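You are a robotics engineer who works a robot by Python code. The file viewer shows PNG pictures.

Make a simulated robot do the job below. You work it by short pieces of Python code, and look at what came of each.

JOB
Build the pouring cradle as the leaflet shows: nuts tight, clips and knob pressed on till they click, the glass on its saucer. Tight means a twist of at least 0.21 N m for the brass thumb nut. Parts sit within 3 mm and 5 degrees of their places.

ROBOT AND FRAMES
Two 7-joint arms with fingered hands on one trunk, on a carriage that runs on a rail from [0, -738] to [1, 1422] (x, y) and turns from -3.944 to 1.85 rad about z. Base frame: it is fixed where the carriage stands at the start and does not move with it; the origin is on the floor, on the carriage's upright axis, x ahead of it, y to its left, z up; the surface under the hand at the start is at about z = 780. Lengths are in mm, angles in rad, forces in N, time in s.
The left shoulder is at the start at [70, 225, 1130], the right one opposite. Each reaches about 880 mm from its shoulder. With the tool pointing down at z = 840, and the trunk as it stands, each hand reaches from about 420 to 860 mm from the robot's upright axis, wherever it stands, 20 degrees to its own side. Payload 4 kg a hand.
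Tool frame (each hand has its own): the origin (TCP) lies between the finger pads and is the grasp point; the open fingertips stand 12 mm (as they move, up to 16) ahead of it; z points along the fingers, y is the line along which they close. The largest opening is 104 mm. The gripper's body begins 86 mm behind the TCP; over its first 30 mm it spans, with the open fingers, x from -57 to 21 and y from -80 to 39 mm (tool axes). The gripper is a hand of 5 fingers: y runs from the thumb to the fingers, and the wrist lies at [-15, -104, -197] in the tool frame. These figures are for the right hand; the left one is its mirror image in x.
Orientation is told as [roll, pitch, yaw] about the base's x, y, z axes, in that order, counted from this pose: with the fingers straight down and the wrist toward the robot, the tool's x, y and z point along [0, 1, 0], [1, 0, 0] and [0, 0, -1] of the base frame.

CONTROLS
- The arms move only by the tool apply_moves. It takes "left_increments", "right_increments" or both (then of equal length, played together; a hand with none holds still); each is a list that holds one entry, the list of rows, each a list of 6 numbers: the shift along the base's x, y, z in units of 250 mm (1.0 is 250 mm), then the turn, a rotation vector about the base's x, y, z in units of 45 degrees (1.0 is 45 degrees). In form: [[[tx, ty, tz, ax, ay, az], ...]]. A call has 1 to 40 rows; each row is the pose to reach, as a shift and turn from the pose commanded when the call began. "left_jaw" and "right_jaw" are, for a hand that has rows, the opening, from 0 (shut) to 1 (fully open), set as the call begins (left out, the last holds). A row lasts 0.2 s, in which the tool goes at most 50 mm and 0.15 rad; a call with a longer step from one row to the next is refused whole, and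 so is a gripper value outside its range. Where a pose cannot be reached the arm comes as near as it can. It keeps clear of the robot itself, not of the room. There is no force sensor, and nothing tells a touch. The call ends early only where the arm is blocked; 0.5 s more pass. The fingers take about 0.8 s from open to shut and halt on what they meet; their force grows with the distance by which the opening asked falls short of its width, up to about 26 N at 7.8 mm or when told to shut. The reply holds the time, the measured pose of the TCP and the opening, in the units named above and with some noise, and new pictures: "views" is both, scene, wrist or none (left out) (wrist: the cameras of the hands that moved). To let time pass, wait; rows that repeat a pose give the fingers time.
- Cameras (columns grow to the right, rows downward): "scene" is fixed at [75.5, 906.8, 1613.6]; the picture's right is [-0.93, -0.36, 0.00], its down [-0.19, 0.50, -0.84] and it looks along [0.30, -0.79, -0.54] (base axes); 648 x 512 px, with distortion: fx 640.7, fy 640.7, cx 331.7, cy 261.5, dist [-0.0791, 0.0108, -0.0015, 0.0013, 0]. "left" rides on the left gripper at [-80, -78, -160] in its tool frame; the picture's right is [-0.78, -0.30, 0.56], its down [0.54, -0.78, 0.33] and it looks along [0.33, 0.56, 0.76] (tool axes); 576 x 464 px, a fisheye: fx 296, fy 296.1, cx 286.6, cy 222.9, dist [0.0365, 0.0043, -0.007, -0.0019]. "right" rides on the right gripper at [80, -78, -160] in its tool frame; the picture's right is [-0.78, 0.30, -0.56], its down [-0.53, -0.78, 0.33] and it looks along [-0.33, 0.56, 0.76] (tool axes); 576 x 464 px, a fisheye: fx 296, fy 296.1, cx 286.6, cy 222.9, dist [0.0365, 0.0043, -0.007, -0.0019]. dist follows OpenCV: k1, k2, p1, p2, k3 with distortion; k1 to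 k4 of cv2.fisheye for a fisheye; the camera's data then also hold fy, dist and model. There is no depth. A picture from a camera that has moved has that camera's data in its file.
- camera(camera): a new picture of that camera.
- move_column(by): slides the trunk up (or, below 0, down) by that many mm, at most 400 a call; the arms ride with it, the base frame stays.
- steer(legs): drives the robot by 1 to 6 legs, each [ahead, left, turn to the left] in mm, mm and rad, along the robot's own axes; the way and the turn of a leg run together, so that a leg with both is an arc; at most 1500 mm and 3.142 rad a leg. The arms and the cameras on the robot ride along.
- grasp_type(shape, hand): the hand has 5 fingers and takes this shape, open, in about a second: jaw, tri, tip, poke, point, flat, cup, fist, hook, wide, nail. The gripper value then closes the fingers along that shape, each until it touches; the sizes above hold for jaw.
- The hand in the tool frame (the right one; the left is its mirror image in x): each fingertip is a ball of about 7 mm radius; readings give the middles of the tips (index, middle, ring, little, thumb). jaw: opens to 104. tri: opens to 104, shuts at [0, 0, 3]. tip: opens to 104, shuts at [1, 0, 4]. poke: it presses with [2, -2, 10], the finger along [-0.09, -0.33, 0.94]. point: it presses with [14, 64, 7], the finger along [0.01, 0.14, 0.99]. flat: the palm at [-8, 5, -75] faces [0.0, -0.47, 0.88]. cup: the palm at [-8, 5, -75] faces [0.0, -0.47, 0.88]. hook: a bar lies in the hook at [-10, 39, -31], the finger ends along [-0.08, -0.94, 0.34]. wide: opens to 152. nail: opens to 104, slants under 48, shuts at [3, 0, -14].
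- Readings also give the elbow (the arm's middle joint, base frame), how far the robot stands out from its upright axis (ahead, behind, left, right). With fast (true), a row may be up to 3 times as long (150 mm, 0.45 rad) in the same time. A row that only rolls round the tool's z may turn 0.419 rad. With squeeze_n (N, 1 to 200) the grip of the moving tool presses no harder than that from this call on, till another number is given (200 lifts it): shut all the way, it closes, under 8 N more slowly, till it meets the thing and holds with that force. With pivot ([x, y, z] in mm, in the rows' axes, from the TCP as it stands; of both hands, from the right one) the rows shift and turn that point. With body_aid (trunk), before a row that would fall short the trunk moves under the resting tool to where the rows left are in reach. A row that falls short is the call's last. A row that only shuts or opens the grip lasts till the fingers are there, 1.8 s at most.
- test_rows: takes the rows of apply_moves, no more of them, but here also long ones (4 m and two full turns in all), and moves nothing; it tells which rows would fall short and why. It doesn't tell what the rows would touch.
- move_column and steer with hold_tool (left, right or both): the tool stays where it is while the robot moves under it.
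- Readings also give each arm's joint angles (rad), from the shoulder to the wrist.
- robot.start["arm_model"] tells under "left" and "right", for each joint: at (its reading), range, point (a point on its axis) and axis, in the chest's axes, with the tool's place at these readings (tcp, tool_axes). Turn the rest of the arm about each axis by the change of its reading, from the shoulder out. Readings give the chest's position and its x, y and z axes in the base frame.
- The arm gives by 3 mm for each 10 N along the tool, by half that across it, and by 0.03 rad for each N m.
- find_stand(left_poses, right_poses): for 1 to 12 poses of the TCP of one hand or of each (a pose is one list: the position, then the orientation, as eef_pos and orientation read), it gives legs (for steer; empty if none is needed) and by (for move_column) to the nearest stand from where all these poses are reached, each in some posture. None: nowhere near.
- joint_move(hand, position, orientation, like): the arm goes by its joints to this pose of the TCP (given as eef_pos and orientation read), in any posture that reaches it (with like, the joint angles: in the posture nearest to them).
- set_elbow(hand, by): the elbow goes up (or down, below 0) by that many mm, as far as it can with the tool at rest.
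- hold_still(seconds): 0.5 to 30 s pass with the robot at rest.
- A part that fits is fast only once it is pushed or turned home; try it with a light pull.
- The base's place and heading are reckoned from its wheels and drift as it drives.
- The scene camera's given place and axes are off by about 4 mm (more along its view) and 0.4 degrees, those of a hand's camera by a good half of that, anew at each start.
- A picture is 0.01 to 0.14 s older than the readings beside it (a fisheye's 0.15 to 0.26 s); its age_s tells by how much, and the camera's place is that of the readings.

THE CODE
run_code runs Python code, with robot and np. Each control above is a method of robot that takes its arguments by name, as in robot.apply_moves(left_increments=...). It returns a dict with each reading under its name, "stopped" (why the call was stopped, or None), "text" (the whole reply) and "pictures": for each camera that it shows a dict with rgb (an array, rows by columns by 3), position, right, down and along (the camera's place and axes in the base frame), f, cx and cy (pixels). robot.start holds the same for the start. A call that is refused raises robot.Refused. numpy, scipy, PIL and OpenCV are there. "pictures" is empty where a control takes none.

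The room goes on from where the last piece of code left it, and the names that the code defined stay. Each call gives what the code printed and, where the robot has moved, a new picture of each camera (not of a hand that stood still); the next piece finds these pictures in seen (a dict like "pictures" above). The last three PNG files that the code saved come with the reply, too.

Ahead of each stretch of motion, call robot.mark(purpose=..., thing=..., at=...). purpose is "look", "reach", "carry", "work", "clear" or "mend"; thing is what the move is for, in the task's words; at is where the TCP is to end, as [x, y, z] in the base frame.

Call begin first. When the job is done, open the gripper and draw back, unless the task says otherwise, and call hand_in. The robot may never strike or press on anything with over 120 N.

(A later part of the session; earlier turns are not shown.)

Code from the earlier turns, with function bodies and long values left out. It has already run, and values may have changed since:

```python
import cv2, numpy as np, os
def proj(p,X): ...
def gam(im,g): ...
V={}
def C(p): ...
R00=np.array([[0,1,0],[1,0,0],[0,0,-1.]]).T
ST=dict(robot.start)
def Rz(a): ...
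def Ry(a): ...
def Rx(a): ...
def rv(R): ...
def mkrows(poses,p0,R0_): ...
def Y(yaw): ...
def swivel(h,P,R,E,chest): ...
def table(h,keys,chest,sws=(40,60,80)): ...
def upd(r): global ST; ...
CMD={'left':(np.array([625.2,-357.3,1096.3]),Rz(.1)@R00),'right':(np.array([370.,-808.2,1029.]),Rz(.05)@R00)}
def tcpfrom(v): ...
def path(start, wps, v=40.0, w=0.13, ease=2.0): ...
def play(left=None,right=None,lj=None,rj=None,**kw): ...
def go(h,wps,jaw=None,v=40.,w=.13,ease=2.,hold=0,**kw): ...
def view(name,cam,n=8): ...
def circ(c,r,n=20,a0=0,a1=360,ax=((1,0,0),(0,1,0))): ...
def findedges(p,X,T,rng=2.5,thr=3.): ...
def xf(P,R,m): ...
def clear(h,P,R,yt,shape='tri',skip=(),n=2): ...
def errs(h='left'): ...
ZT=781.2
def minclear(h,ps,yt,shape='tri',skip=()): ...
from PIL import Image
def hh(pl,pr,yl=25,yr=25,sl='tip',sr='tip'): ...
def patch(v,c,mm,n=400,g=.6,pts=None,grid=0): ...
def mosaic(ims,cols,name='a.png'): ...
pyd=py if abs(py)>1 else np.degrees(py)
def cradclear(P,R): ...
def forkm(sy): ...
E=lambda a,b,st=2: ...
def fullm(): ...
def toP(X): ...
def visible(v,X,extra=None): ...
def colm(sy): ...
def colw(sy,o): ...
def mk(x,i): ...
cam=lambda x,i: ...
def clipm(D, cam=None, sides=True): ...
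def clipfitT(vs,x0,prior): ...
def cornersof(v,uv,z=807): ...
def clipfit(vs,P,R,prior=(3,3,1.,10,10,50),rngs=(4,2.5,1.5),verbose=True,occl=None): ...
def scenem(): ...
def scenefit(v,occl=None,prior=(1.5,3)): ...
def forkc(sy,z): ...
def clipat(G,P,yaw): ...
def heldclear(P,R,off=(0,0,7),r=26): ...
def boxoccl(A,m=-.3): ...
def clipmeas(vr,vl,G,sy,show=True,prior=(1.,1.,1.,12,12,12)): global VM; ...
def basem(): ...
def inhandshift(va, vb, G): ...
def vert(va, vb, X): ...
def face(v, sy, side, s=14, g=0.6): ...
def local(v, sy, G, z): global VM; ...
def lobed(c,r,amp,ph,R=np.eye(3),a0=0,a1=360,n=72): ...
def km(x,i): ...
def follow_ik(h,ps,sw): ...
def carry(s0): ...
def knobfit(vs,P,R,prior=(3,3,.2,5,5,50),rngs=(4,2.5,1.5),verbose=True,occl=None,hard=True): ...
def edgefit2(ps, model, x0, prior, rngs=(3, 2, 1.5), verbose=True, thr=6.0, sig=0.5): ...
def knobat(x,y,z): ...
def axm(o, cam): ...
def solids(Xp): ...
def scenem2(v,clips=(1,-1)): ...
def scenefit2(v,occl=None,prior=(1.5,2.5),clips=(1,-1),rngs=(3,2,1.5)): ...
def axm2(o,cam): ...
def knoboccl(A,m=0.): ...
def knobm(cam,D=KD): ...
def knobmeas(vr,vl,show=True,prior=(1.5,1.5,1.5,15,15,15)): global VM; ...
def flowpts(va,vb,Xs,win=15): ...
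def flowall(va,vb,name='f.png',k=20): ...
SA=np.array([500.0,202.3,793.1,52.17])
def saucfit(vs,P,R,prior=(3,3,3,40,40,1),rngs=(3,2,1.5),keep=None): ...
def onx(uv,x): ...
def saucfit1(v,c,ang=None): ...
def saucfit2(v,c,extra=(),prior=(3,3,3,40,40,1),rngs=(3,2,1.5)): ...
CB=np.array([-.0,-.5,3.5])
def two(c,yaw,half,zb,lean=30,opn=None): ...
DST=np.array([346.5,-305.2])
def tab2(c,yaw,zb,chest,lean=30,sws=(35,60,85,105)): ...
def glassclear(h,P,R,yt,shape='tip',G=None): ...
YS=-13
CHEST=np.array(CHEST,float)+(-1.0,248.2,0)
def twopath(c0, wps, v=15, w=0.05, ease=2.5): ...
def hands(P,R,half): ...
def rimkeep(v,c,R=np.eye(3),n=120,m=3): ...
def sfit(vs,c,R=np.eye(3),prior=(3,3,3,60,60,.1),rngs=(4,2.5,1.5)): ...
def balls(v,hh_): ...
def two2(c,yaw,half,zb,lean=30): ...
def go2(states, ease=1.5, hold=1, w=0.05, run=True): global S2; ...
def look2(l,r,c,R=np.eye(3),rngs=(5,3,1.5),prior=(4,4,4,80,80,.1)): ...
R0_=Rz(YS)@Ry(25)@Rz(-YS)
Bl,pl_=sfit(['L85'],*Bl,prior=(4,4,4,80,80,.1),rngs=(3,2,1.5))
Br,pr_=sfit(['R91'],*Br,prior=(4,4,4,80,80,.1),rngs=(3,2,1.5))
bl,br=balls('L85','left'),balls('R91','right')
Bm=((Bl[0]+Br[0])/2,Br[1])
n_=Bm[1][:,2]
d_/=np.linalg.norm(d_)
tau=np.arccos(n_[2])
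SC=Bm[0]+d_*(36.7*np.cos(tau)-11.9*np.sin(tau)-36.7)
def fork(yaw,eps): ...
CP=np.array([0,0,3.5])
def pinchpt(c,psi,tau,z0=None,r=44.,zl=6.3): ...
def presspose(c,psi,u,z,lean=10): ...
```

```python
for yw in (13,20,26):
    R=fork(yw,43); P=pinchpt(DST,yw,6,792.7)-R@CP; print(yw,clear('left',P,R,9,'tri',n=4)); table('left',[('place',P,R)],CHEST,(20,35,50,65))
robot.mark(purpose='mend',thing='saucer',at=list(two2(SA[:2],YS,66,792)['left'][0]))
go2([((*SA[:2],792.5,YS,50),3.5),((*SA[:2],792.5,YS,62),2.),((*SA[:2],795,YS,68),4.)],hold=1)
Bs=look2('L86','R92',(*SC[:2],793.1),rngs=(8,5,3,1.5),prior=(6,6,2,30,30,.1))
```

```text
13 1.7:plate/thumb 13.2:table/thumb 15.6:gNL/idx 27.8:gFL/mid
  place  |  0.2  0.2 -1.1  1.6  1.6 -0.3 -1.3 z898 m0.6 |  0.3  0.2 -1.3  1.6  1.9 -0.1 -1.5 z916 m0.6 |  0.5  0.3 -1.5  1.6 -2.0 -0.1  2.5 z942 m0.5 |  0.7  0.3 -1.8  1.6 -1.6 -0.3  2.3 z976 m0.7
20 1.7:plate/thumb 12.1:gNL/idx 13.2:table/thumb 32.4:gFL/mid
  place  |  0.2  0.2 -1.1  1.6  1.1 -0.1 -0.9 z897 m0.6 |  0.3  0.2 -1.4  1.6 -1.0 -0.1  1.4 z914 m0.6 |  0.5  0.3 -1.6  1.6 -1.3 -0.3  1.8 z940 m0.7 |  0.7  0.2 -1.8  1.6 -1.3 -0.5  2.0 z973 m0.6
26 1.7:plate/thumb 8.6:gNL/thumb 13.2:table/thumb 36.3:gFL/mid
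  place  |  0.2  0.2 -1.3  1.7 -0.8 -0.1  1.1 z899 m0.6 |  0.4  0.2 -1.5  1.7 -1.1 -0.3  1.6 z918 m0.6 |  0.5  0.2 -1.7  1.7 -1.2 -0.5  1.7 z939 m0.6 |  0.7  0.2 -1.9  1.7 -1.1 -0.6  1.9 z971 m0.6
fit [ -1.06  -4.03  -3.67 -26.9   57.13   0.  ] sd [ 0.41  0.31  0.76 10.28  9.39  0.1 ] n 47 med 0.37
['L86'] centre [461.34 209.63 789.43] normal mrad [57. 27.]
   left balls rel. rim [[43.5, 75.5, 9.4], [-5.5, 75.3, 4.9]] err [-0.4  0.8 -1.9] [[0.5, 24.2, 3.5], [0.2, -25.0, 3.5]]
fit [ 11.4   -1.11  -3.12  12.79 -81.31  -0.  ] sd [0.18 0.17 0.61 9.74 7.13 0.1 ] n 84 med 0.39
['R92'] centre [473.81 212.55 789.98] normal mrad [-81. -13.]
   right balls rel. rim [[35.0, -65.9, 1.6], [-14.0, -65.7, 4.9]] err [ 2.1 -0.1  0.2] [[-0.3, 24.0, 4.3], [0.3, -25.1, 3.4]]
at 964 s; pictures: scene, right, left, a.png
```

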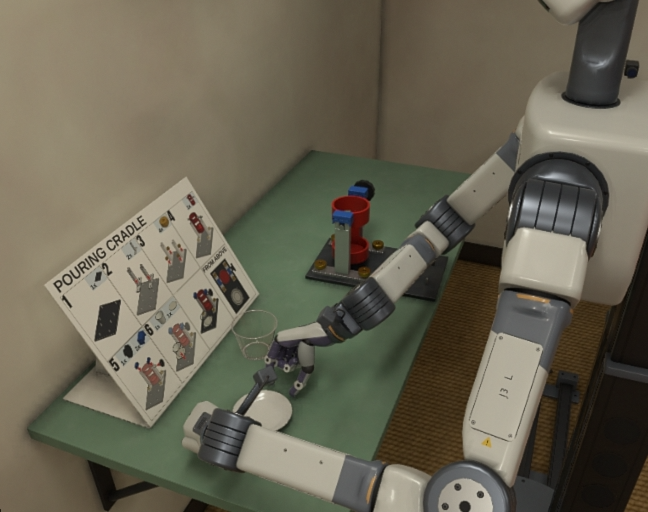

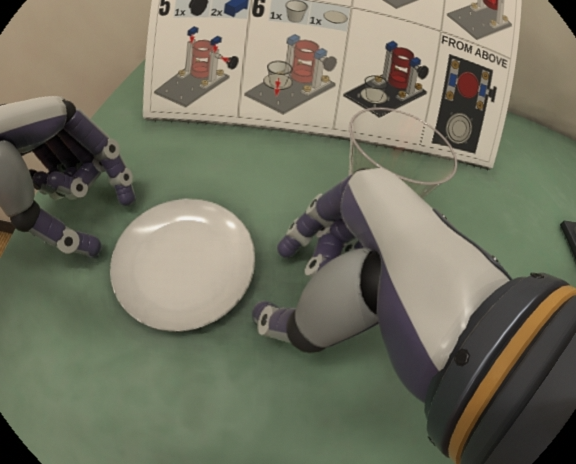

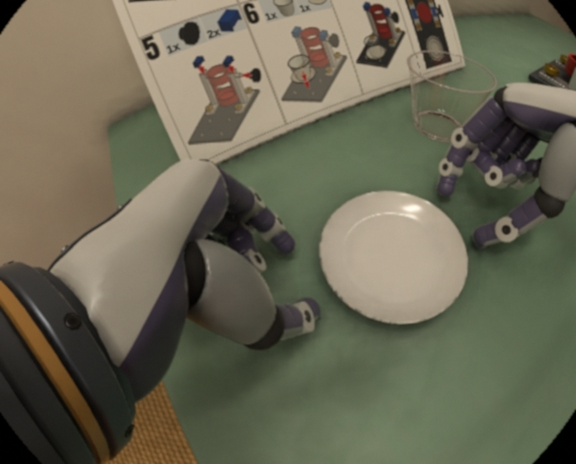

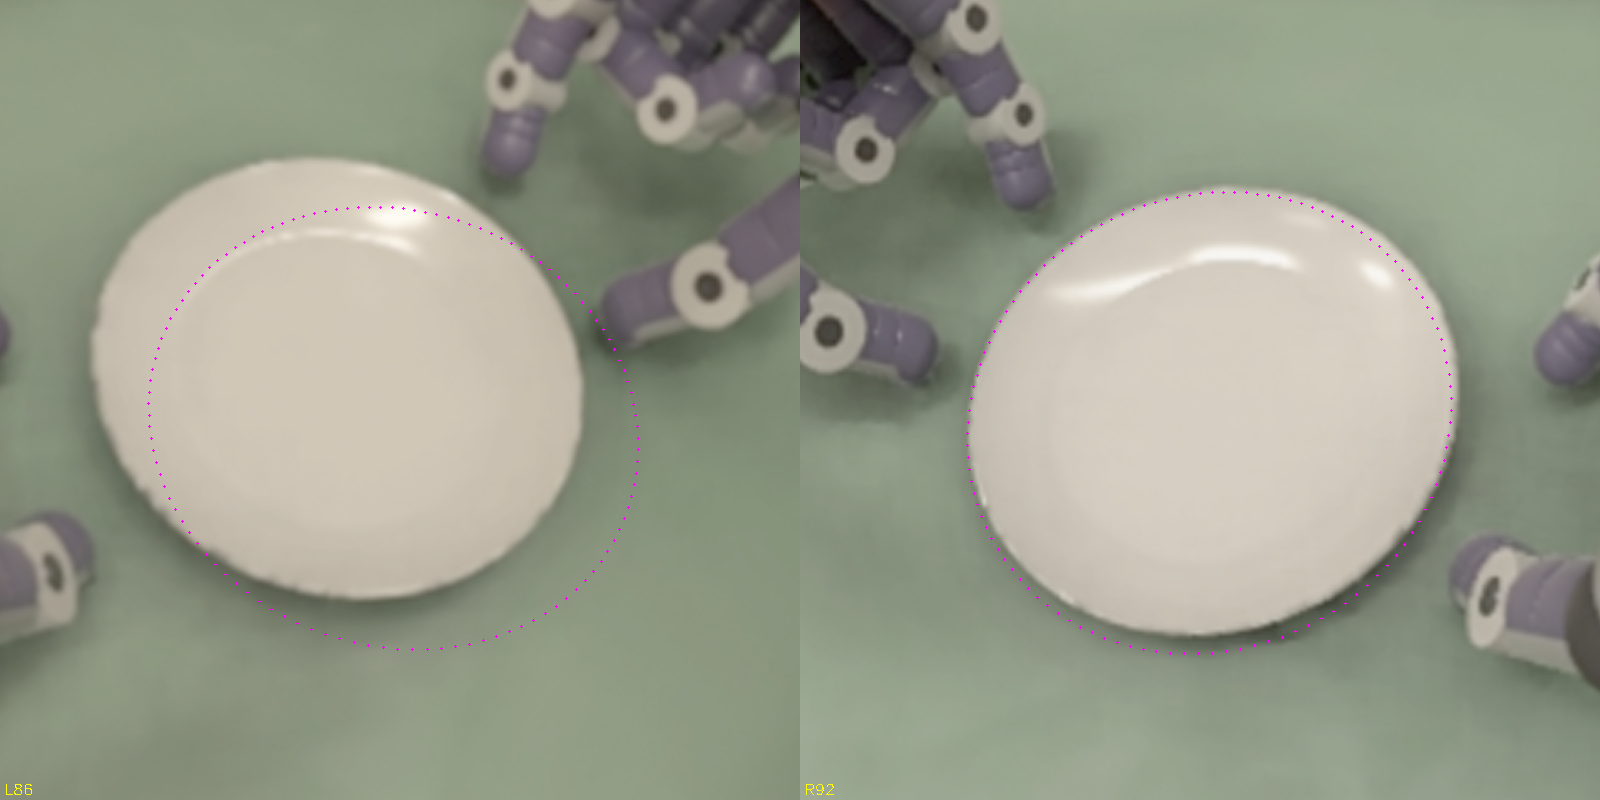

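```python
Bl,_=sfit(['L86'],(475,215,793.1),rngs=(8,5,3,1.5),prior=(6,6,2,1,1,.1)); Br,_=sfit(['R92'],(475,214,793.1),rngs=(8,5,3,1.5),prior=(6,6,2,1,1,.1))
for yw in (-2,-8,-14):
    R=fork(yw,43); P=pinchpt(DST,yw,6,792.7)-R@CP; print(yw,clear('left',P,R,9,'tri',skip=('plate','table'),n=3)); table('left',[('place',P,R)],CHEST,(20,35,50,65))
SC=(Bl[0]+Br[0])/2; SA[:2]=SC[:2]
for psi,ln in ((0,10),(0,0),(5,0),(5,-8),(10,-8)):
    R=fork(psi,52); P=pinchpt(SC,psi,18)-R@CP; pp_=presspose(SC,psi,50,14,ln)
    print(psi,ln,glassclear('right',*pp_,13),hh([(P,R)],[pp_],16,13,'tri','tip'))
    table('left',[('pinch',P,R)],CHEST,(35,50,65,85)); table('right',[('press',*pp_)],CHEST,(20,35,50,65))
```

```text
fit [ 0.86 -1.3   0.64 -0.39 -0.59  0.  ] sd [0.06 0.09 0.14 0.96 0.96 0.1 ] n 120 med 0.12
['L86'] centre [475.86 213.7  793.74] normal mrad [-1.  0.]
fit [ 1.21 -2.5  -0.54  0.04 -0.32 -0.  ] sd [0.07 0.07 0.14 0.96 0.96 0.1 ] n 120 med 0.08
['R92'] centre [476.21 211.5  792.56] normal mrad [-0. -0.]
-2 18.4:gFL/mid 24.7:gNL/idx 35.2:nNL/curl
  place  |  0.3  0.1 -0.9  1.4  1.7 -0.7 -1.5 z902 m0.5 |  0.4  0.2 -1.1  1.4  2.0 -0.5 -1.6 z920 m0.6 |  0.6  0.2 -1.4  1.4  2.4 -0.4 -1.8 z946 m0.5 | ---------------------------------------------
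-8 15.1:gFL/mid 28.5:gNL/idx 30.1:nNL/curl
  place  |  0.3  0.0 -0.9  1.3  1.8 -0.9 -1.6 z909 m0.5 |  0.4  0.1 -1.1  1.3  2.0 -0.7 -1.6 z926 m0.5 |  0.6  0.2 -1.3  1.3  2.3 -0.6 -1.8 z946 m0.6 |  0.7  0.2 -1.6  1.3  2.7 -0.5 -2.0 z977 m0.1
-14 12.2:gFL/mid 25.9:nNL/curl 32.4:gNL/idx
  place  |  0.4  0.0 -0.9  1.2  1.8 -1.0 -1.6 z917 m0.4 |  0.5  0.1 -1.1  1.2  2.1 -0.8 -1.7 z934 m0.5 |  0.6  0.1 -1.3  1.2  2.3 -0.7 -1.8 z953 m0.5 |  0.8  0.2 -1.5  1.2  2.6 -0.6 -2.0 z982 m0.2
0 10 (np.float64(17.9), 'curl') [61]
  pinch  |  0.4  0.5  0.0  1.0  1.8 -1.8 -1.8 z962 m0.2 |  0.4  0.7 -0.2  1.0  2.0 -1.7 -1.8 z982 m0.3 |  0.4  0.8 -0.5  1.0  2.2 -1.6 -1.9 z1009 m0.4 |  0.6  0.9 -0.9  1.0  2.5 -1.4 -2.0 z1051 m0.3
  press  |  0.5 -0.2 -1.1  1.4 -0.2 -1.3  1.2 z943 m0.2 |  0.6 -0.2 -1.3  1.4 -0.0 -1.4  1.4 z965 m0.2 |  0.8 -0.1 -1.5  1.4  0.1 -1.4  1.6 z996 m0.3 |  0.9 -0.1 -1.6  1.4  0.2 -1.3  1.7 z1027 m0.3
0 0 (np.float64(23.5), 'curl') [53]
  pinch  |  0.4  0.5  0.0  1.0  1.8 -1.8 -1.8 z962 m0.2 |  0.4  0.7 -0.2  1.0  2.0 -1.7 -1.8 z982 m0.3 |  0.4  0.8 -0.5  1.0  2.2 -1.6 -1.9 z1009 m0.4 |  0.6  0.9 -0.9  1.0  2.5 -1.4 -2.0 z1051 m0.3
  press  |  0.5 -0.3 -1.1  1.2 -0.3 -1.5  1.1 z955 m0.1 |  0.6 -0.3 -1.3  1.2 -0.1 -1.5  1.3 z974 m0.1 |  0.8 -0.2 -1.4  1.2  0.1 -1.5  1.4 z1001 m0.2 |  0.9 -0.2 -1.6  1.2  0.3 -1.5  1.6 z1036 m0.2
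5 0 (np.float64(20.3), 'curl') [53]
  pinch  |  0.3  0.5  0.1  1.1  1.8 -1.7 -1.7 z953 m0.3 |  0.3  0.7 -0.2  1.1  2.0 -1.6 -1.8 z976 m0.4 |  0.3  0.8 -0.4  1.1  2.2 -1.5 -1.8 z1005 m0.5 |  0.5  0.9 -0.9  1.1  2.6 -1.3 -2.0 z1051 m0.3
  press  |  0.5 -0.3 -1.1  1.3 -0.3 -1.4  1.0 z954 m0.1 |  0.7 -0.2 -1.3  1.3 -0.1 -1.4  1.2 z973 m0.2 |  0.8 -0.2 -1.4  1.3  0.1 -1.4  1.4 z1002 m0.2 |  1.0 -0.2 -1.6  1.3  0.3 -1.4  1.5 z1038 m0.2
5 -8 (np.float64(25.1), 'curl') [40]
  pinch  |  0.3  0.5  0.1  1.1  1.8 -1.7 -1.7 z953 m0.3 |  0.3  0.7 -0.2  1.1  2.0 -1.6 -1.8 z976 m0.4 |  0.3  0.8 -0.4  1.1  2.2 -1.5 -1.8 z1005 m0.5 |  0.5  0.9 -0.9  1.1  2.6 -1.3 -2.0 z1051 m0.3
  press  |  0.5 -0.4 -1.1  1.2 -0.3 -1.5  1.0 z967 m0.0 |  0.7 -0.3 -1.3  1.2 -0.1 -1.5  1.2 z985 m0.1 |  0.8 -0.3 -1.5  1.2  0.1 -1.5  1.3 z1012 m0.1 |  1.0 -0.3 -1.6  1.2  0.3 -1.5  1.4 z1045 m0.1
10 -8 (np.float64(24.3), 'curl') [40]
  pinch  |  0.2  0.5  0.1  1.2  1.8 -1.6 -1.7 z946 m0.4 |  0.2  0.7 -0.1  1.2  2.0 -1.5 -1.7 z971 m0.5 |  0.2  0.8 -0.4  1.2  2.2 -1.4 -1.8 z1002 m0.6 |  0.4  1.0 -0.7  1.2  2.5 -1.2 -1.9 z1044 m0.3
  press  |  0.5 -0.3 -1.1  1.2 -0.3 -1.4  0.9 z965 m0.1 |  0.7 -0.3 -1.3  1.2 -0.1 -1.5  1.1 z984 m0.1 |  0.8 -0.3 -1.5  1.2  0.1 -1.5  1.2 z1012 m0.1 |  0.9 -0.3 -1.6  1.2  0.3 -1.4  1.4 z1038 m0.1
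at 964 s; pictures: none, as the robot has not moved
```

```python
PSI=0; LN=6
RF=fork(PSI,52); PFk=pinchpt(SC,PSI,18)-RF@CP
pl=path(CMD['left'],[(CMD['left'][0]+(0,4,28),CMD['left'][1],14),(PFk-RF[:,2]*48,RF,30)],w=.135,ease=2)
cr=Br[0].copy(); cr[1]+=.5
pr=path(CMD['right'],[(CMD['right'][0]+(0,2,22),CMD['right'][1],12),presspose(cr,PSI,45,32,LN)+(12,)],w=.1,ease=2)
print(len(pl),len(pr),[glassclear('right',*p,24)[0] for p in pr],hh(pl,pr,24,24))
print(minclear('left',pl,24,'tip'),clear('left',*pl[-1],58,'tri',n=1),hh([pl[-1]],[pr[-1]],58,13,'tri','tip'))
n=max(len(pl),len(pr)); pl+=[pl[-1]]*(n-len(pl)); pr+=[pr[-1]]*(n-len(pr))
t=robot.test_rows(left_increments=mkrows(pl,*CMD['left']),right_increments=mkrows(pr,*CMD['right']))['text']; print(t[:300])
if t.startswith('every'):
    robot.mark(purpose='mend',thing='saucer',at=list(PFk))
    play(left=pl,right=pr,rj=13/102)
    upd(robot.grasp_type(shape='tri',hand='left'))
    for hh_ in ('left','right'): print(ST[hh_+'_fingertips'],ST[hh_+'_elbow'],ST[hh_+'_joint angles'],errs(hh_))
    view('L87','left'); view('R93','right')
    Br,pr_=sfit(['R93'],Br[0],prior=(3,3,2,1,1,.1)); print((balls('R93','right')-Br[0]).round(1))
    Bl,pl_=sfit(['L87'],Br[0],prior=(3,3,2,1,1,.1))
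    mosaic([patch('L87',Br[0],70,800,g=.6,pts=pl_[0]),patch('R93',Br[0],70,800,g=.6,pts=pr_[0])],2)
```

```text
15 9 [np.float64(30.3), np.float64(29.2), np.float64(27.6), np.float64(23.6), np.float64(20.8), np.float64(19.5), np.float64(19.9), np.float64(21.5), np.float64(22.4)] [119, 119, 118, 113, 106, 98, 90, 84, 81, 81, 80, 80, 81, 81, 81]
9.2:table/thumb 26.6:table/thumb [50]
every row is in reach
left fingertips at the last pose, as now bent (base frame): [[476.0, 261.0, 863.0], [484.0, 315.0, 886.0], [500.0, 322.0, 890.0], [512.0, 327.0, 895.0], [476.0, 300.0, 834.0]]
right fingertips at the last pose, as now bent (base frame): [[502.0, 167.0, 813.0], [472.0, 152.0, 86
[[-7.9, 57.9, 2.9], [8.9, 54.2, 5.0], [24.8, -6.9, -53.9], [36.7, -8.3, -62.1], [0.3, -58.6, 2.0]] [182.0, 395.5, 987.8] [0.375, 0.674, -0.096, 1.051, 1.946, -1.782, -1.728] (array([-0.38,  0.22, -0.95]), np.float64(5.413077869189198), np.float64(3.189203745341157))
[[1.0, 13.1, 4.7], [-9.2, -4.2, -46.3], [-24.5, -7.6, -55.8], [-35.6, -8.0, -61.4], [0.0, -13.6, 3.5]] [332.4, -187.8, 1023.8] [0.906, -0.168, -1.541, 1.344, 0.225, -1.44, 1.597] (array([ 1.35, -0.74,  0.34]), np.float64(-3.9629239323825742), np.float64(-5.968961063146117))
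fit [-0.19  1.06  1.15  0.09 -0.13 -0.  ] sd [0.07 0.06 0.16 0.98 0.98 0.1 ] n 108 med 0.11
['R93'] centre [476.03 212.56 793.72] normal mrad [-0. -0.]
[[ 15.1 -44.6  18.8]
 [-11.6 -45.6  19.1]]
fit [-0.71  4.24  1.43 -0.74 -0.5   0.  ] sd [0.13 0.55 0.32 0.96 0.94 0.1 ] n 91 med 0.17
['L87'] centre [475.32 216.8  795.15] normal mrad [-1.  1.]
at 969 s; pictures: scene, right, left, a.png
```

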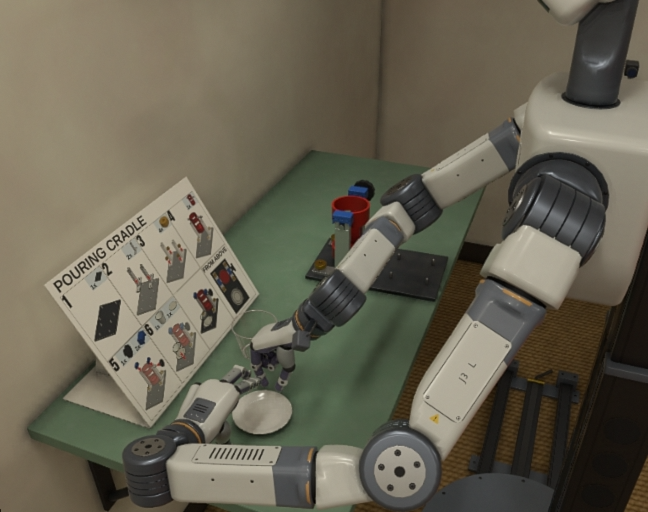

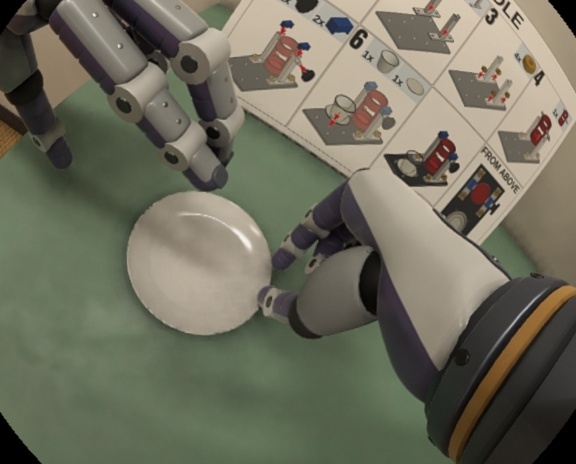

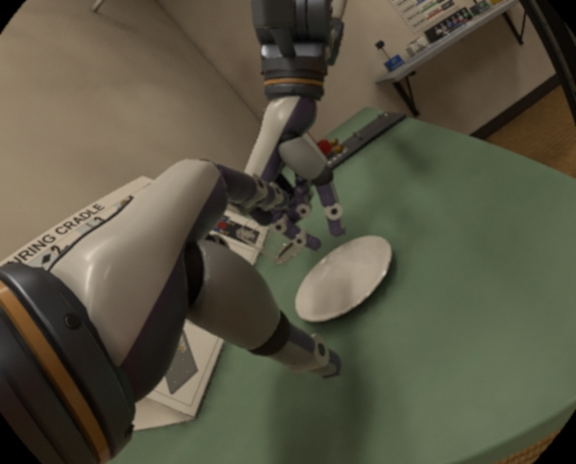

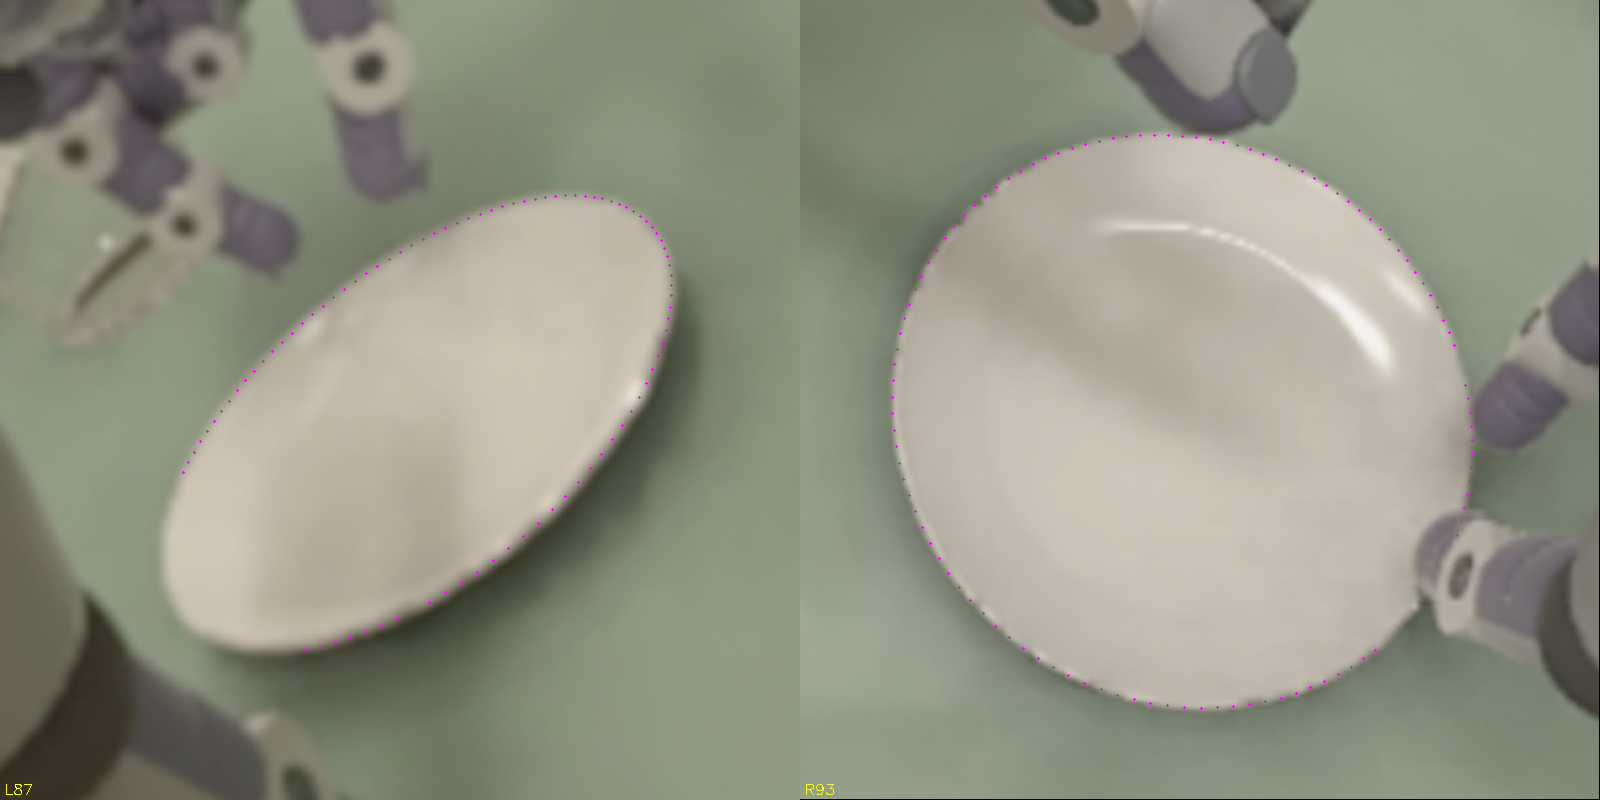

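```python
Pr0,Rp=CMD['right']; b0=(balls('R93','right')-Br[0]).mean(0)+(0,0,11.9)
def pp(u,z): return (Pr0+np.array([0,-u,z])-b0,Rp)
robot.mark(purpose='work',thing='saucer',at=list(pp(49.7,12.8)[0]))
pr=path(CMD['right'],[pp(45.0,18.5)+(5,),pp(45.5,16.5)+(1.5,),pp(47.8,14.8)+(1.5,),pp(49.7,12.8)+(1.5,)],ease=1.5)
play(left=[CMD['left']],right=pr+[pr[-1]],lj=22/102)
view('L88','left'); view('R94','right')
def tiltfit(vs,c0,taus=(0,6,12,18,24,30),psi=0):
    best=None
    for ta in taus:
        t=np.radians(ta); c=np.array([c0[0],c0[1],c0[2]-11.9])+Rz(psi)@np.array([0,-36.7+36.7*np.cos(t)-11.9*np.sin(t),36.7*np.sin(t)+11.9*np.cos(t)]); R=Rz(psi)@Rx(ta)@Rz(-psi)
        m=circ((0,0,0),SA[3],120); k=rimkeep(vs[0],c,R); X,T=xf(c,R,(m[0][k],m[1][k])); u,n_,ok,g=findedges(C(vs[0]),X,T,3,8); sc=ok.mean()
        if best is None or sc>best[0]: best=(sc,c,R,ta)
    print('start tilt',best[3],best[0]); B,_=sfit(vs,best[1],best[2],prior=(4,4,4,80,80,.1),rngs=(6,4,2.5,1.5)); return sfit(vs,*B,rngs=(2.5,1.5))
Br2,pr_=tiltfit(['R94'],Br[0]); Bl2,pl_=sfit(['L88'],Br2[0]+(-.5,3,1),Br2[1],rngs=(5,3,1.5))
q=(balls('R94','right')-Br2[0])@Br2[1]; print('right balls in saucer frame',q.round(1),errs('right')[0],ST['left_fingertips'])
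mosaic([patch('L88',Br2[0],70,800,g=.6,pts=pl_[0]),patch('R94',Br2[0],70,800,g=.6,pts=pr_[0])],2)
```

```text
start tilt 30 0.5346534653465347
fit [   1.66   -2.62   -0.52  -33.47 -113.59   -0.  ] sd [0.09 0.05 0.17 2.83 2.8  0.1 ] n 100 med 0.12
['R94'] centre [477.69 199.08 809.95] normal mrad [ -99. -471.]
fit [ 0.   -0.   -0.01 -0.07 -0.01 -0.  ] sd [0.09 0.05 0.17 2.84 2.83 0.1 ] n 97 med 0.12
['R94'] centre [477.69 199.08 809.94] normal mrad [ -99. -471.]
fit [  0.46  -0.13   0.37 -12.87   1.27  -0.  ] sd [2.13 2.66 1.38 1.47 1.61 0.1 ] n 91 med 0.10
['L88'] centre [477.65 201.94 811.31] normal mrad [ -98. -459.]
right balls in saucer frame [[  6.2 -37.9   5.2]
 [-13.6 -38.5   7.7]] [ 1.54 -0.49  0.98] [[-9.4, 18.4, 3.9], [8.6, 17.8, 4.4], [25.0, -6.8, -55.7], [36.7, -8.3, -62.1], [-0.7, -19.2, 3.4]]
at 972 s; pictures: scene, right, left, a.png
```

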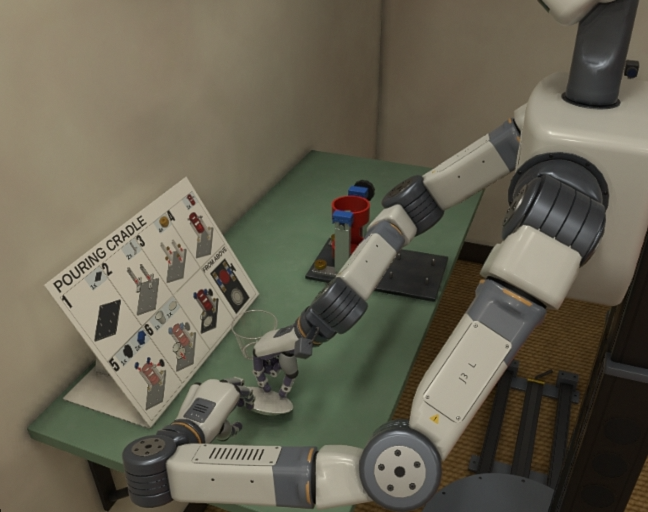

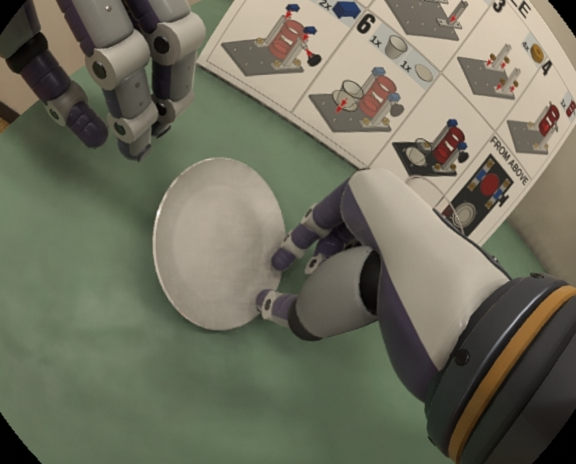

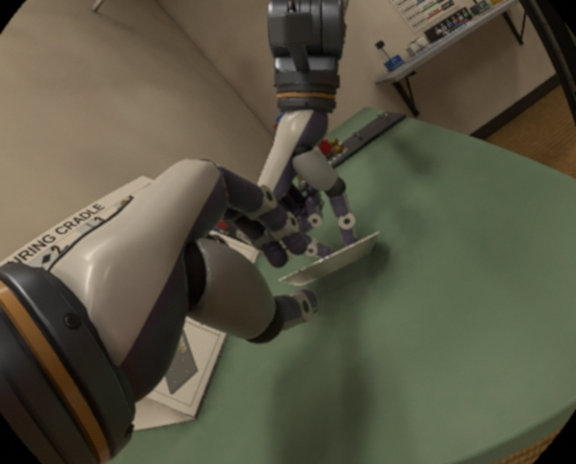

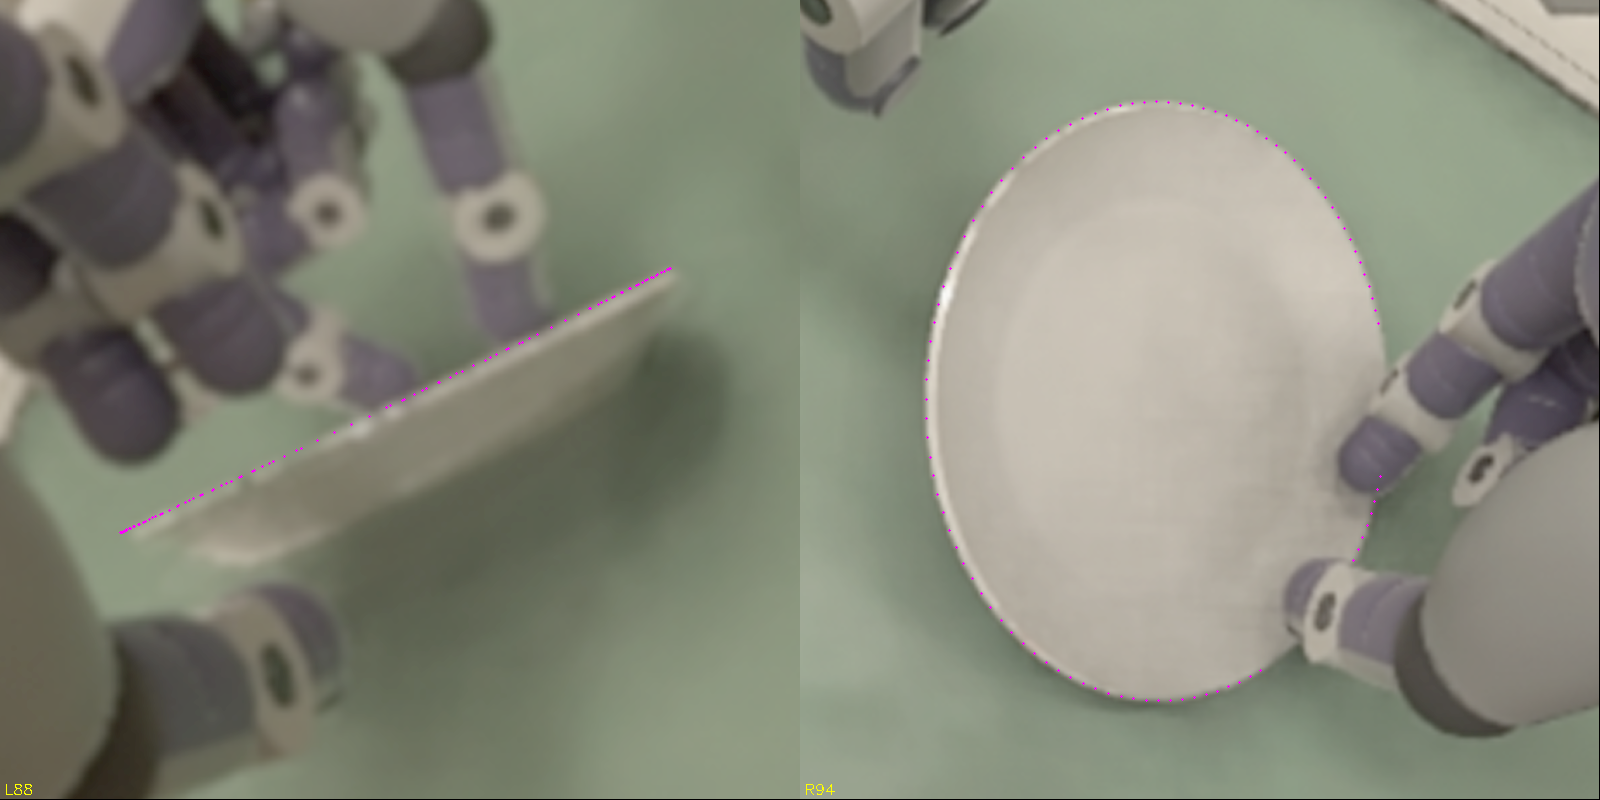

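```python
print(ST['right_fingertips'],ST['right_width'])
view('L88b','left',24); same_=[V['L88b'].__setitem__(k,V['L88'][k]) for k in ('position','right','down','along')]
p=C('L88b'); c=Br2[0]+(0,2,0.3); n_=Br2[1][:,2]; vdir=c-p['position']; vdir/=np.linalg.norm(vdir); e1=np.cross(vdir,n_); e1/=np.linalg.norm(e1)
s=12; uu,ww=np.meshgrid(np.arange(-64,64,1/s),np.arange(22,-30,-1/s)); X=c+uu[...,None]*e1+ww[...,None]*n_
U=proj(p,X.reshape(-1,3)).reshape(*uu.shape,2).astype(np.float32)
im=cv2.remap(gam(p['rgb'],.8).astype(np.float32),U[...,0],U[...,1],cv2.INTER_CUBIC); im=np.clip((im-60)*2.0,0,255).astype(np.uint8)
for a in range(-60,61,5):
    for b in range(-25,21,5): cv2.circle(im,(int((a+64)*s),int((22-b)*s)),2 if (a%10==0 and b%10==0) else 1,(255,0,255) if b else (255,255,0),-1)
Image.fromarray(im).save('a.png'); print(vdir@n_)
```

```text
[[1.2, 8.8, 2.9], [-7.2, -4.1, -49.8], [-24.7, -7.4, -57.3], [-35.3, -7.9, -63.0], [-0.6, -11.1, 2.4]] 11.1
0.01021577695390884
at 972 s; pictures: a.png
```

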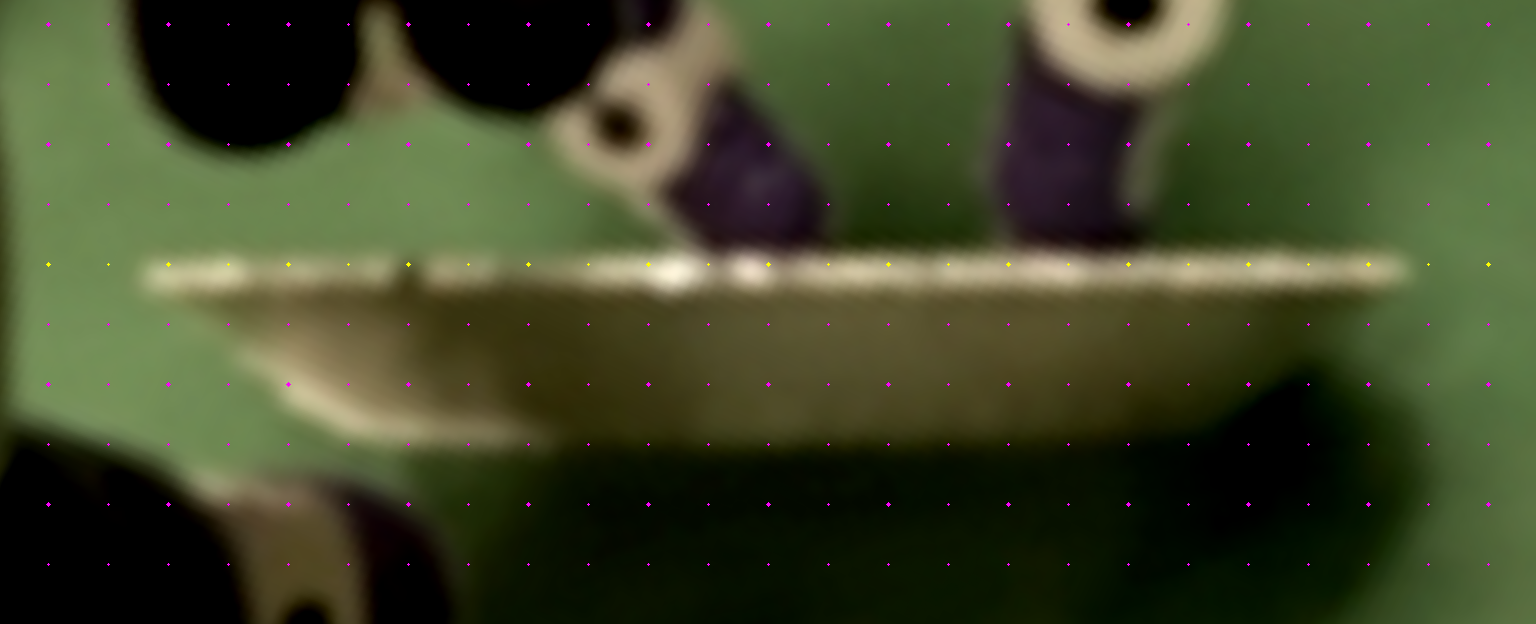

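```python
Bs_=(Br2[0]+(0.1,2.2,-.1),Br2[1])
def lippose(B,psi,eps,r=42.7,z=-3.6):
    R=B[1]@fork(psi,eps); return B[0]+B[1]@Rz(psi)@np.array([0,r,z])-R@CP,R
for psi,eps in ((-12,36),(0,36),(0,30),(10,36),(10,32),(20,34)):
    P,R=lippose(Bs_,psi,eps); print(psi,eps,P.round(1),R[:,2].round(2),hh([(P,R)],[CMD['right']],19,10,'tri','tip'),clear('left',P,R,19,'tri',n=1),'turn %.0f'%np.degrees(np.linalg.norm(rv(R@CMD['left'][1].T))))
    table('left',[('pinch',P,R)],CHEST,(35,50,65,85))
print(swivel('left',*CMD['left'],np.array(ST['left_elbow']),CHEST))
```

```text
-12 36 [484.9 241.3 830.4] [-0.07 -0.42 -0.9 ] [34] 31.6:table/thumb turn 16
  pinch  |  0.5  0.6 -0.1  1.1  1.6 -1.8 -1.7 z977 m0.2 |  0.5  0.7 -0.4  1.1  1.8 -1.7 -1.7 z1003 m0.3 |  0.6  0.8 -0.7  1.1  2.1 -1.6 -1.8 z1035 m0.4 |  0.8  0.9 -1.1  1.1  2.3 -1.4 -1.9 z1078 m0.5
0 36 [475.4 242.2 829.8] [ 0.1  -0.44 -0.89] [38] 30.8:table/thumb turn 14
  pinch  |  0.2  0.6  0.0  1.4  1.6 -1.7 -1.7 z954 m0.3 |  0.3  0.7 -0.2  1.4  1.8 -1.5 -1.7 z984 m0.5 |  0.3  0.9 -0.4  1.4  2.0 -1.4 -1.8 z1021 m0.7 |  0.5  1.0 -0.9  1.4  2.3 -1.2 -1.9 z1070 m0.5
0 30 [475.5 242.5 829.6] [ 0.1  -0.53 -0.84] [44] 29.1:table/thumb turn 9
  pinch  |  0.3  0.5  0.1  1.3  1.7 -1.7 -1.7 z953 m0.3 |  0.3  0.7 -0.2  1.3  1.9 -1.6 -1.8 z980 m0.4 |  0.3  0.8 -0.4  1.3  2.1 -1.4 -1.8 z1013 m0.6 |  0.5  1.0 -0.9  1.3  2.5 -1.3 -2.0 z1067 m0.4
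10 36 [467.6 241.5 828.6] [ 0.24 -0.43 -0.87] [41] 29.4:table/thumb turn 18
  pinch  |  0.1  0.5  0.2  1.5  1.6 -1.5 -1.7 z938 m0.5 |  0.1  0.7 -0.0  1.5  1.8 -1.4 -1.7 z969 m0.6 |  0.1  0.9 -0.2  1.5  2.0 -1.2 -1.7 z1007 m0.8 |  0.3  1.1 -0.7  1.5  2.4 -1.0 -1.9 z1070 m0.5
10 32 [467.6 241.8 828.4] [ 0.24 -0.49 -0.84] [44] 28.2:table/thumb turn 16
  pinch  |  0.1  0.5  0.1  1.4  1.7 -1.6 -1.7 z940 m0.5 |  0.1  0.7 -0.0  1.4  1.9 -1.4 -1.7 z970 m0.6 |  0.1  0.9 -0.3  1.4  2.1 -1.2 -1.8 z1008 m0.8 |  0.3  1.0 -0.6  1.4  2.4 -1.0 -2.0 z1059 m0.5
20 34 [460.1 239.8 826.7] [ 0.38 -0.42 -0.82] [40] 26.6:table/thumb turn 25
  pinch  | -0.1  0.5  0.2  1.6  1.7 -1.4 -1.7 z931 m0.6 | -0.1  0.7  0.1  1.6  1.9 -1.2 -1.7 z964 m0.8 | -0.1  0.8 -0.1  1.6  2.0 -1.0 -1.8 z995 m0.8 |  0.0  1.1 -0.5  1.6  2.4 -0.8 -2.0 z1058 m0.5
44.11268343987135
at 972 s; pictures: none, as the robot has not moved
```

```python
h='left'
Pp,Rp_=lippose(Bs_,2,34); Pp=Pp+(0.3,-.1,1.0)
robot.mark(purpose='reach',thing='saucer',at=list(Pp))
go(h,[(Pp-Rp_[:,2]*30,Rp_,12),(Pp,Rp_,8)],w=.08,ease=2,hold=1)
view('L89','left'); view('R95','right')
Br3,pr_=sfit(['R95'],*Br2,rngs=(3,2,1.5))
def ballsL(v):
    Pt,Rt=tcpfrom(v); return np.array(V[v]['st']['left_fingertips'])[[0,1,4]]@Rt.T+Pt
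bl=ballsL('L89'); q=(bl-Bs_[0])@Bs_[1]; rr=np.hypot(q[:,0],q[:,1]); s36,c36=np.sin(np.radians(36)),np.cos(np.radians(36))
print('along lip',((rr-42.7)*c36+(q[:,2]+3.6)*s36).round(1),'normal',(-(rr-42.7)*s36+(q[:,2]+3.6)*c36).round(1),errs('left'),ST['left_joint angles'])
rim=xf(*Bs_,circ((0,0,0),SA[3],120))[0]
mosaic([patch('L89',Bs_[0]+(0,25,10),60,800,g=.6,pts=np.vstack([rim,bl])),patch('R95',Bs_[0]+(0,25,10),60,800,g=.6,pts=np.vstack([pr_[0],bl-(0.1,2.2,-.1)]))],2)
```

```text
fit [  1.07   0.37  -1.35 -38.82   9.11   0.  ] sd [0.13 0.09 0.43 4.51 4.17 0.1 ] n 70 med 0.10
['R95'] centre [478.76 199.44 808.6 ] normal mrad [ -91. -436.]
along lip [ 1.2  0.6 -0.8] normal [ 17.3  16.7 -19.6] (array([ 0.01,  0.62, -1.3 ]), np.float64(1.433979801573806), np.float64(-2.169968078694256)) [0.225, 0.661, -0.086, 1.349, 1.808, -1.55, -1.707]
at 974 s; pictures: scene, left, a.png
```

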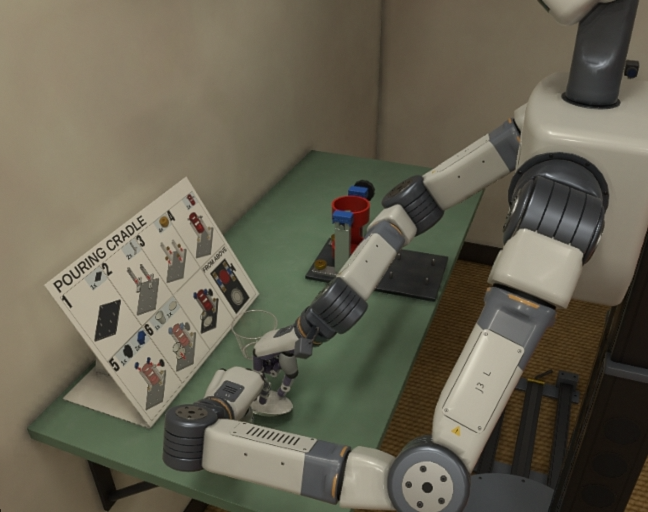

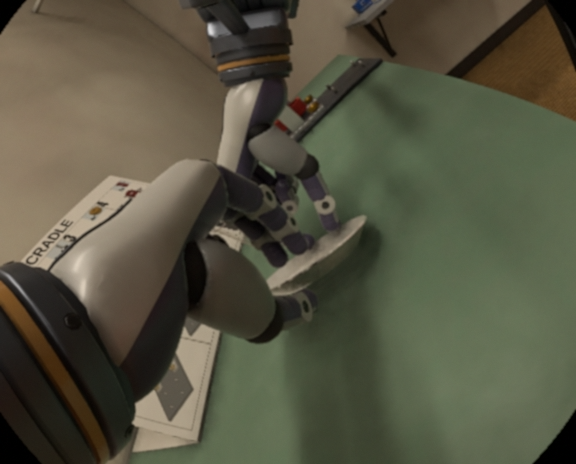

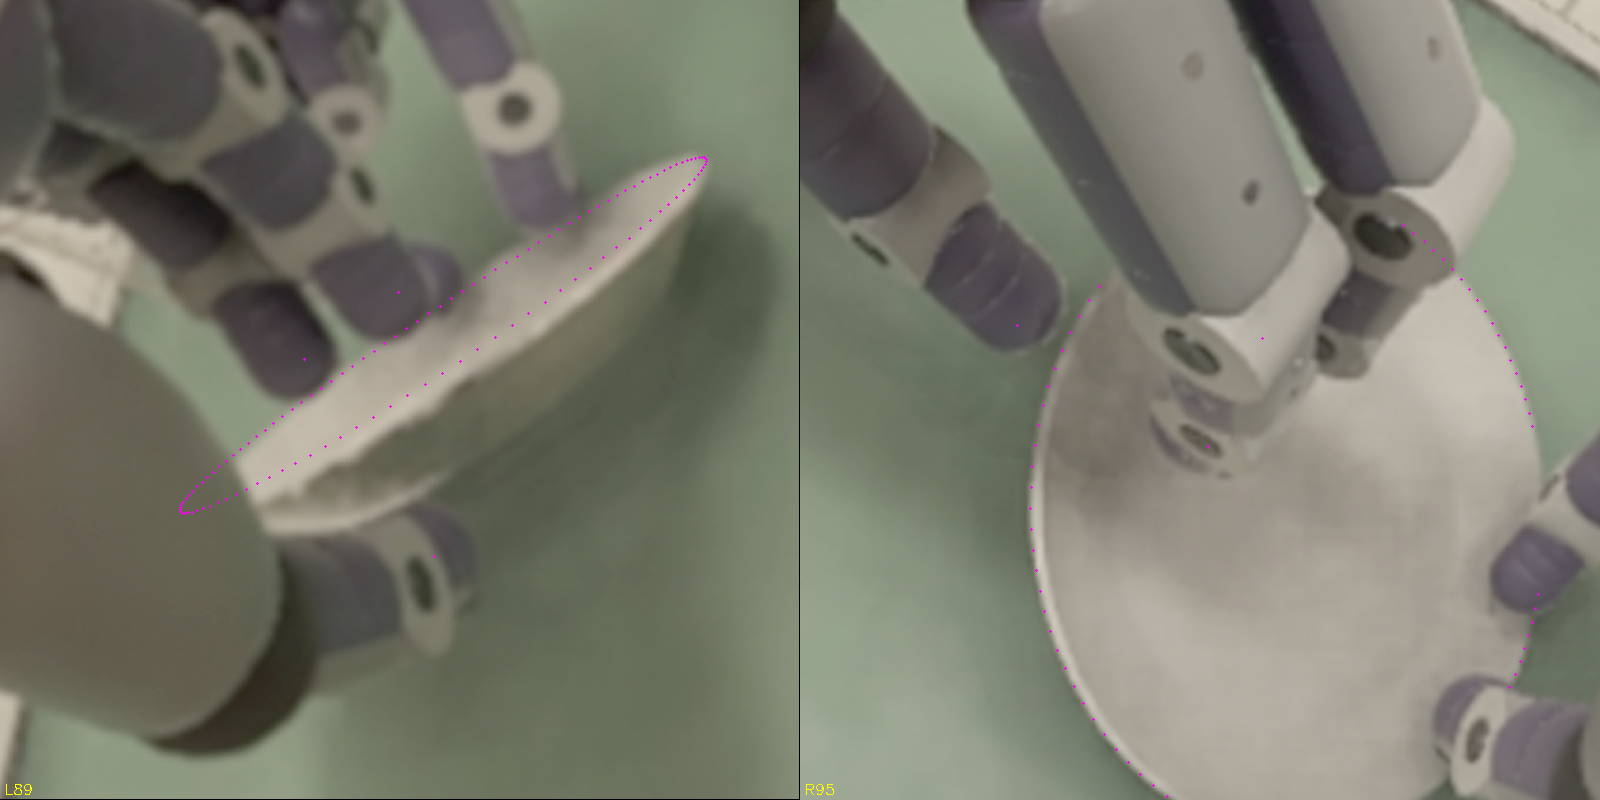

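```python
Bs_=(Br3[0]+(0.1,2.2,.2),Br3[1])
Pp2,_=lippose(Bs_,2,34,r=42.2,z=-4.0); Pp2=Pp2+(0.3,-.6,1.2); print(Pp2-Pp)
go(h,[(Pp2,Rp_)],v=4,ease=1)
play(left=[CMD[h]],lj=0.,squeeze_n=18)
print(ST['left_fingertips'],ST['left_width'],errs('left'))
view('L90','left'); view('R96','right')
Br4,pr_=sfit(['R96'],*Br3,rngs=(5,3,2,1.5))
def lipcoords(v,B):
    bl=ballsL(v); q=(bl-B[0])@B[1]; rr=np.hypot(q[:,0],q[:,1]); print('r',rr.round(1),'z',q[:,2].round(1),'along lip',((rr-42.7)*c36+(q[:,2]+3.6)*s36).round(1),'normal',(-(rr-42.7)*s36+(q[:,2]+3.6)*c36).round(1)); return bl
Bs_=(Br4[0]+(0.1,2.2,.2),Br4[1]); bl=lipcoords('L90',Bs_)
rim=xf(*Bs_,circ((0,0,0),SA[3],120))[0]
mosaic([patch('L90',Bs_[0]+(0,25,10),60,800,g=.6,pts=np.vstack([rim,bl])),patch('R96',Bs_[0]+(0,25,10),60,800,g=.6,pts=np.vstack([pr_[0],bl-(0.1,2.2,-.1)]))],2)
```

```text
[ 1.32  0.32 -2.99]
[[-9.7, 7.1, 4.1], [9.6, 5.6, 3.8], [25.0, -6.8, -55.7], [36.3, -7.6, -62.2], [-0.3, -8.4, 4.8]] 0.0 (array([ 0.24,  1.09, -0.65]), np.float64(1.433979801573806), np.float64(-1.5216677435358563))
fit [ -0.07  -0.09  -0.26 -10.91  -0.74  -0.  ] sd [0.12 0.09 0.36 4.13 4.33 0.1 ] n 72 med 0.10
['R96'] centre [478.69 199.35 808.34] normal mrad [ -92. -427.]
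r [39.4 40.7 47. ] z [  2.1   1.3 -10.6] along lip [ 0.7  1.2 -0.7] normal [ 6.6  5.2 -8.2]
at 976 s; pictures: scene, left, a.png
```

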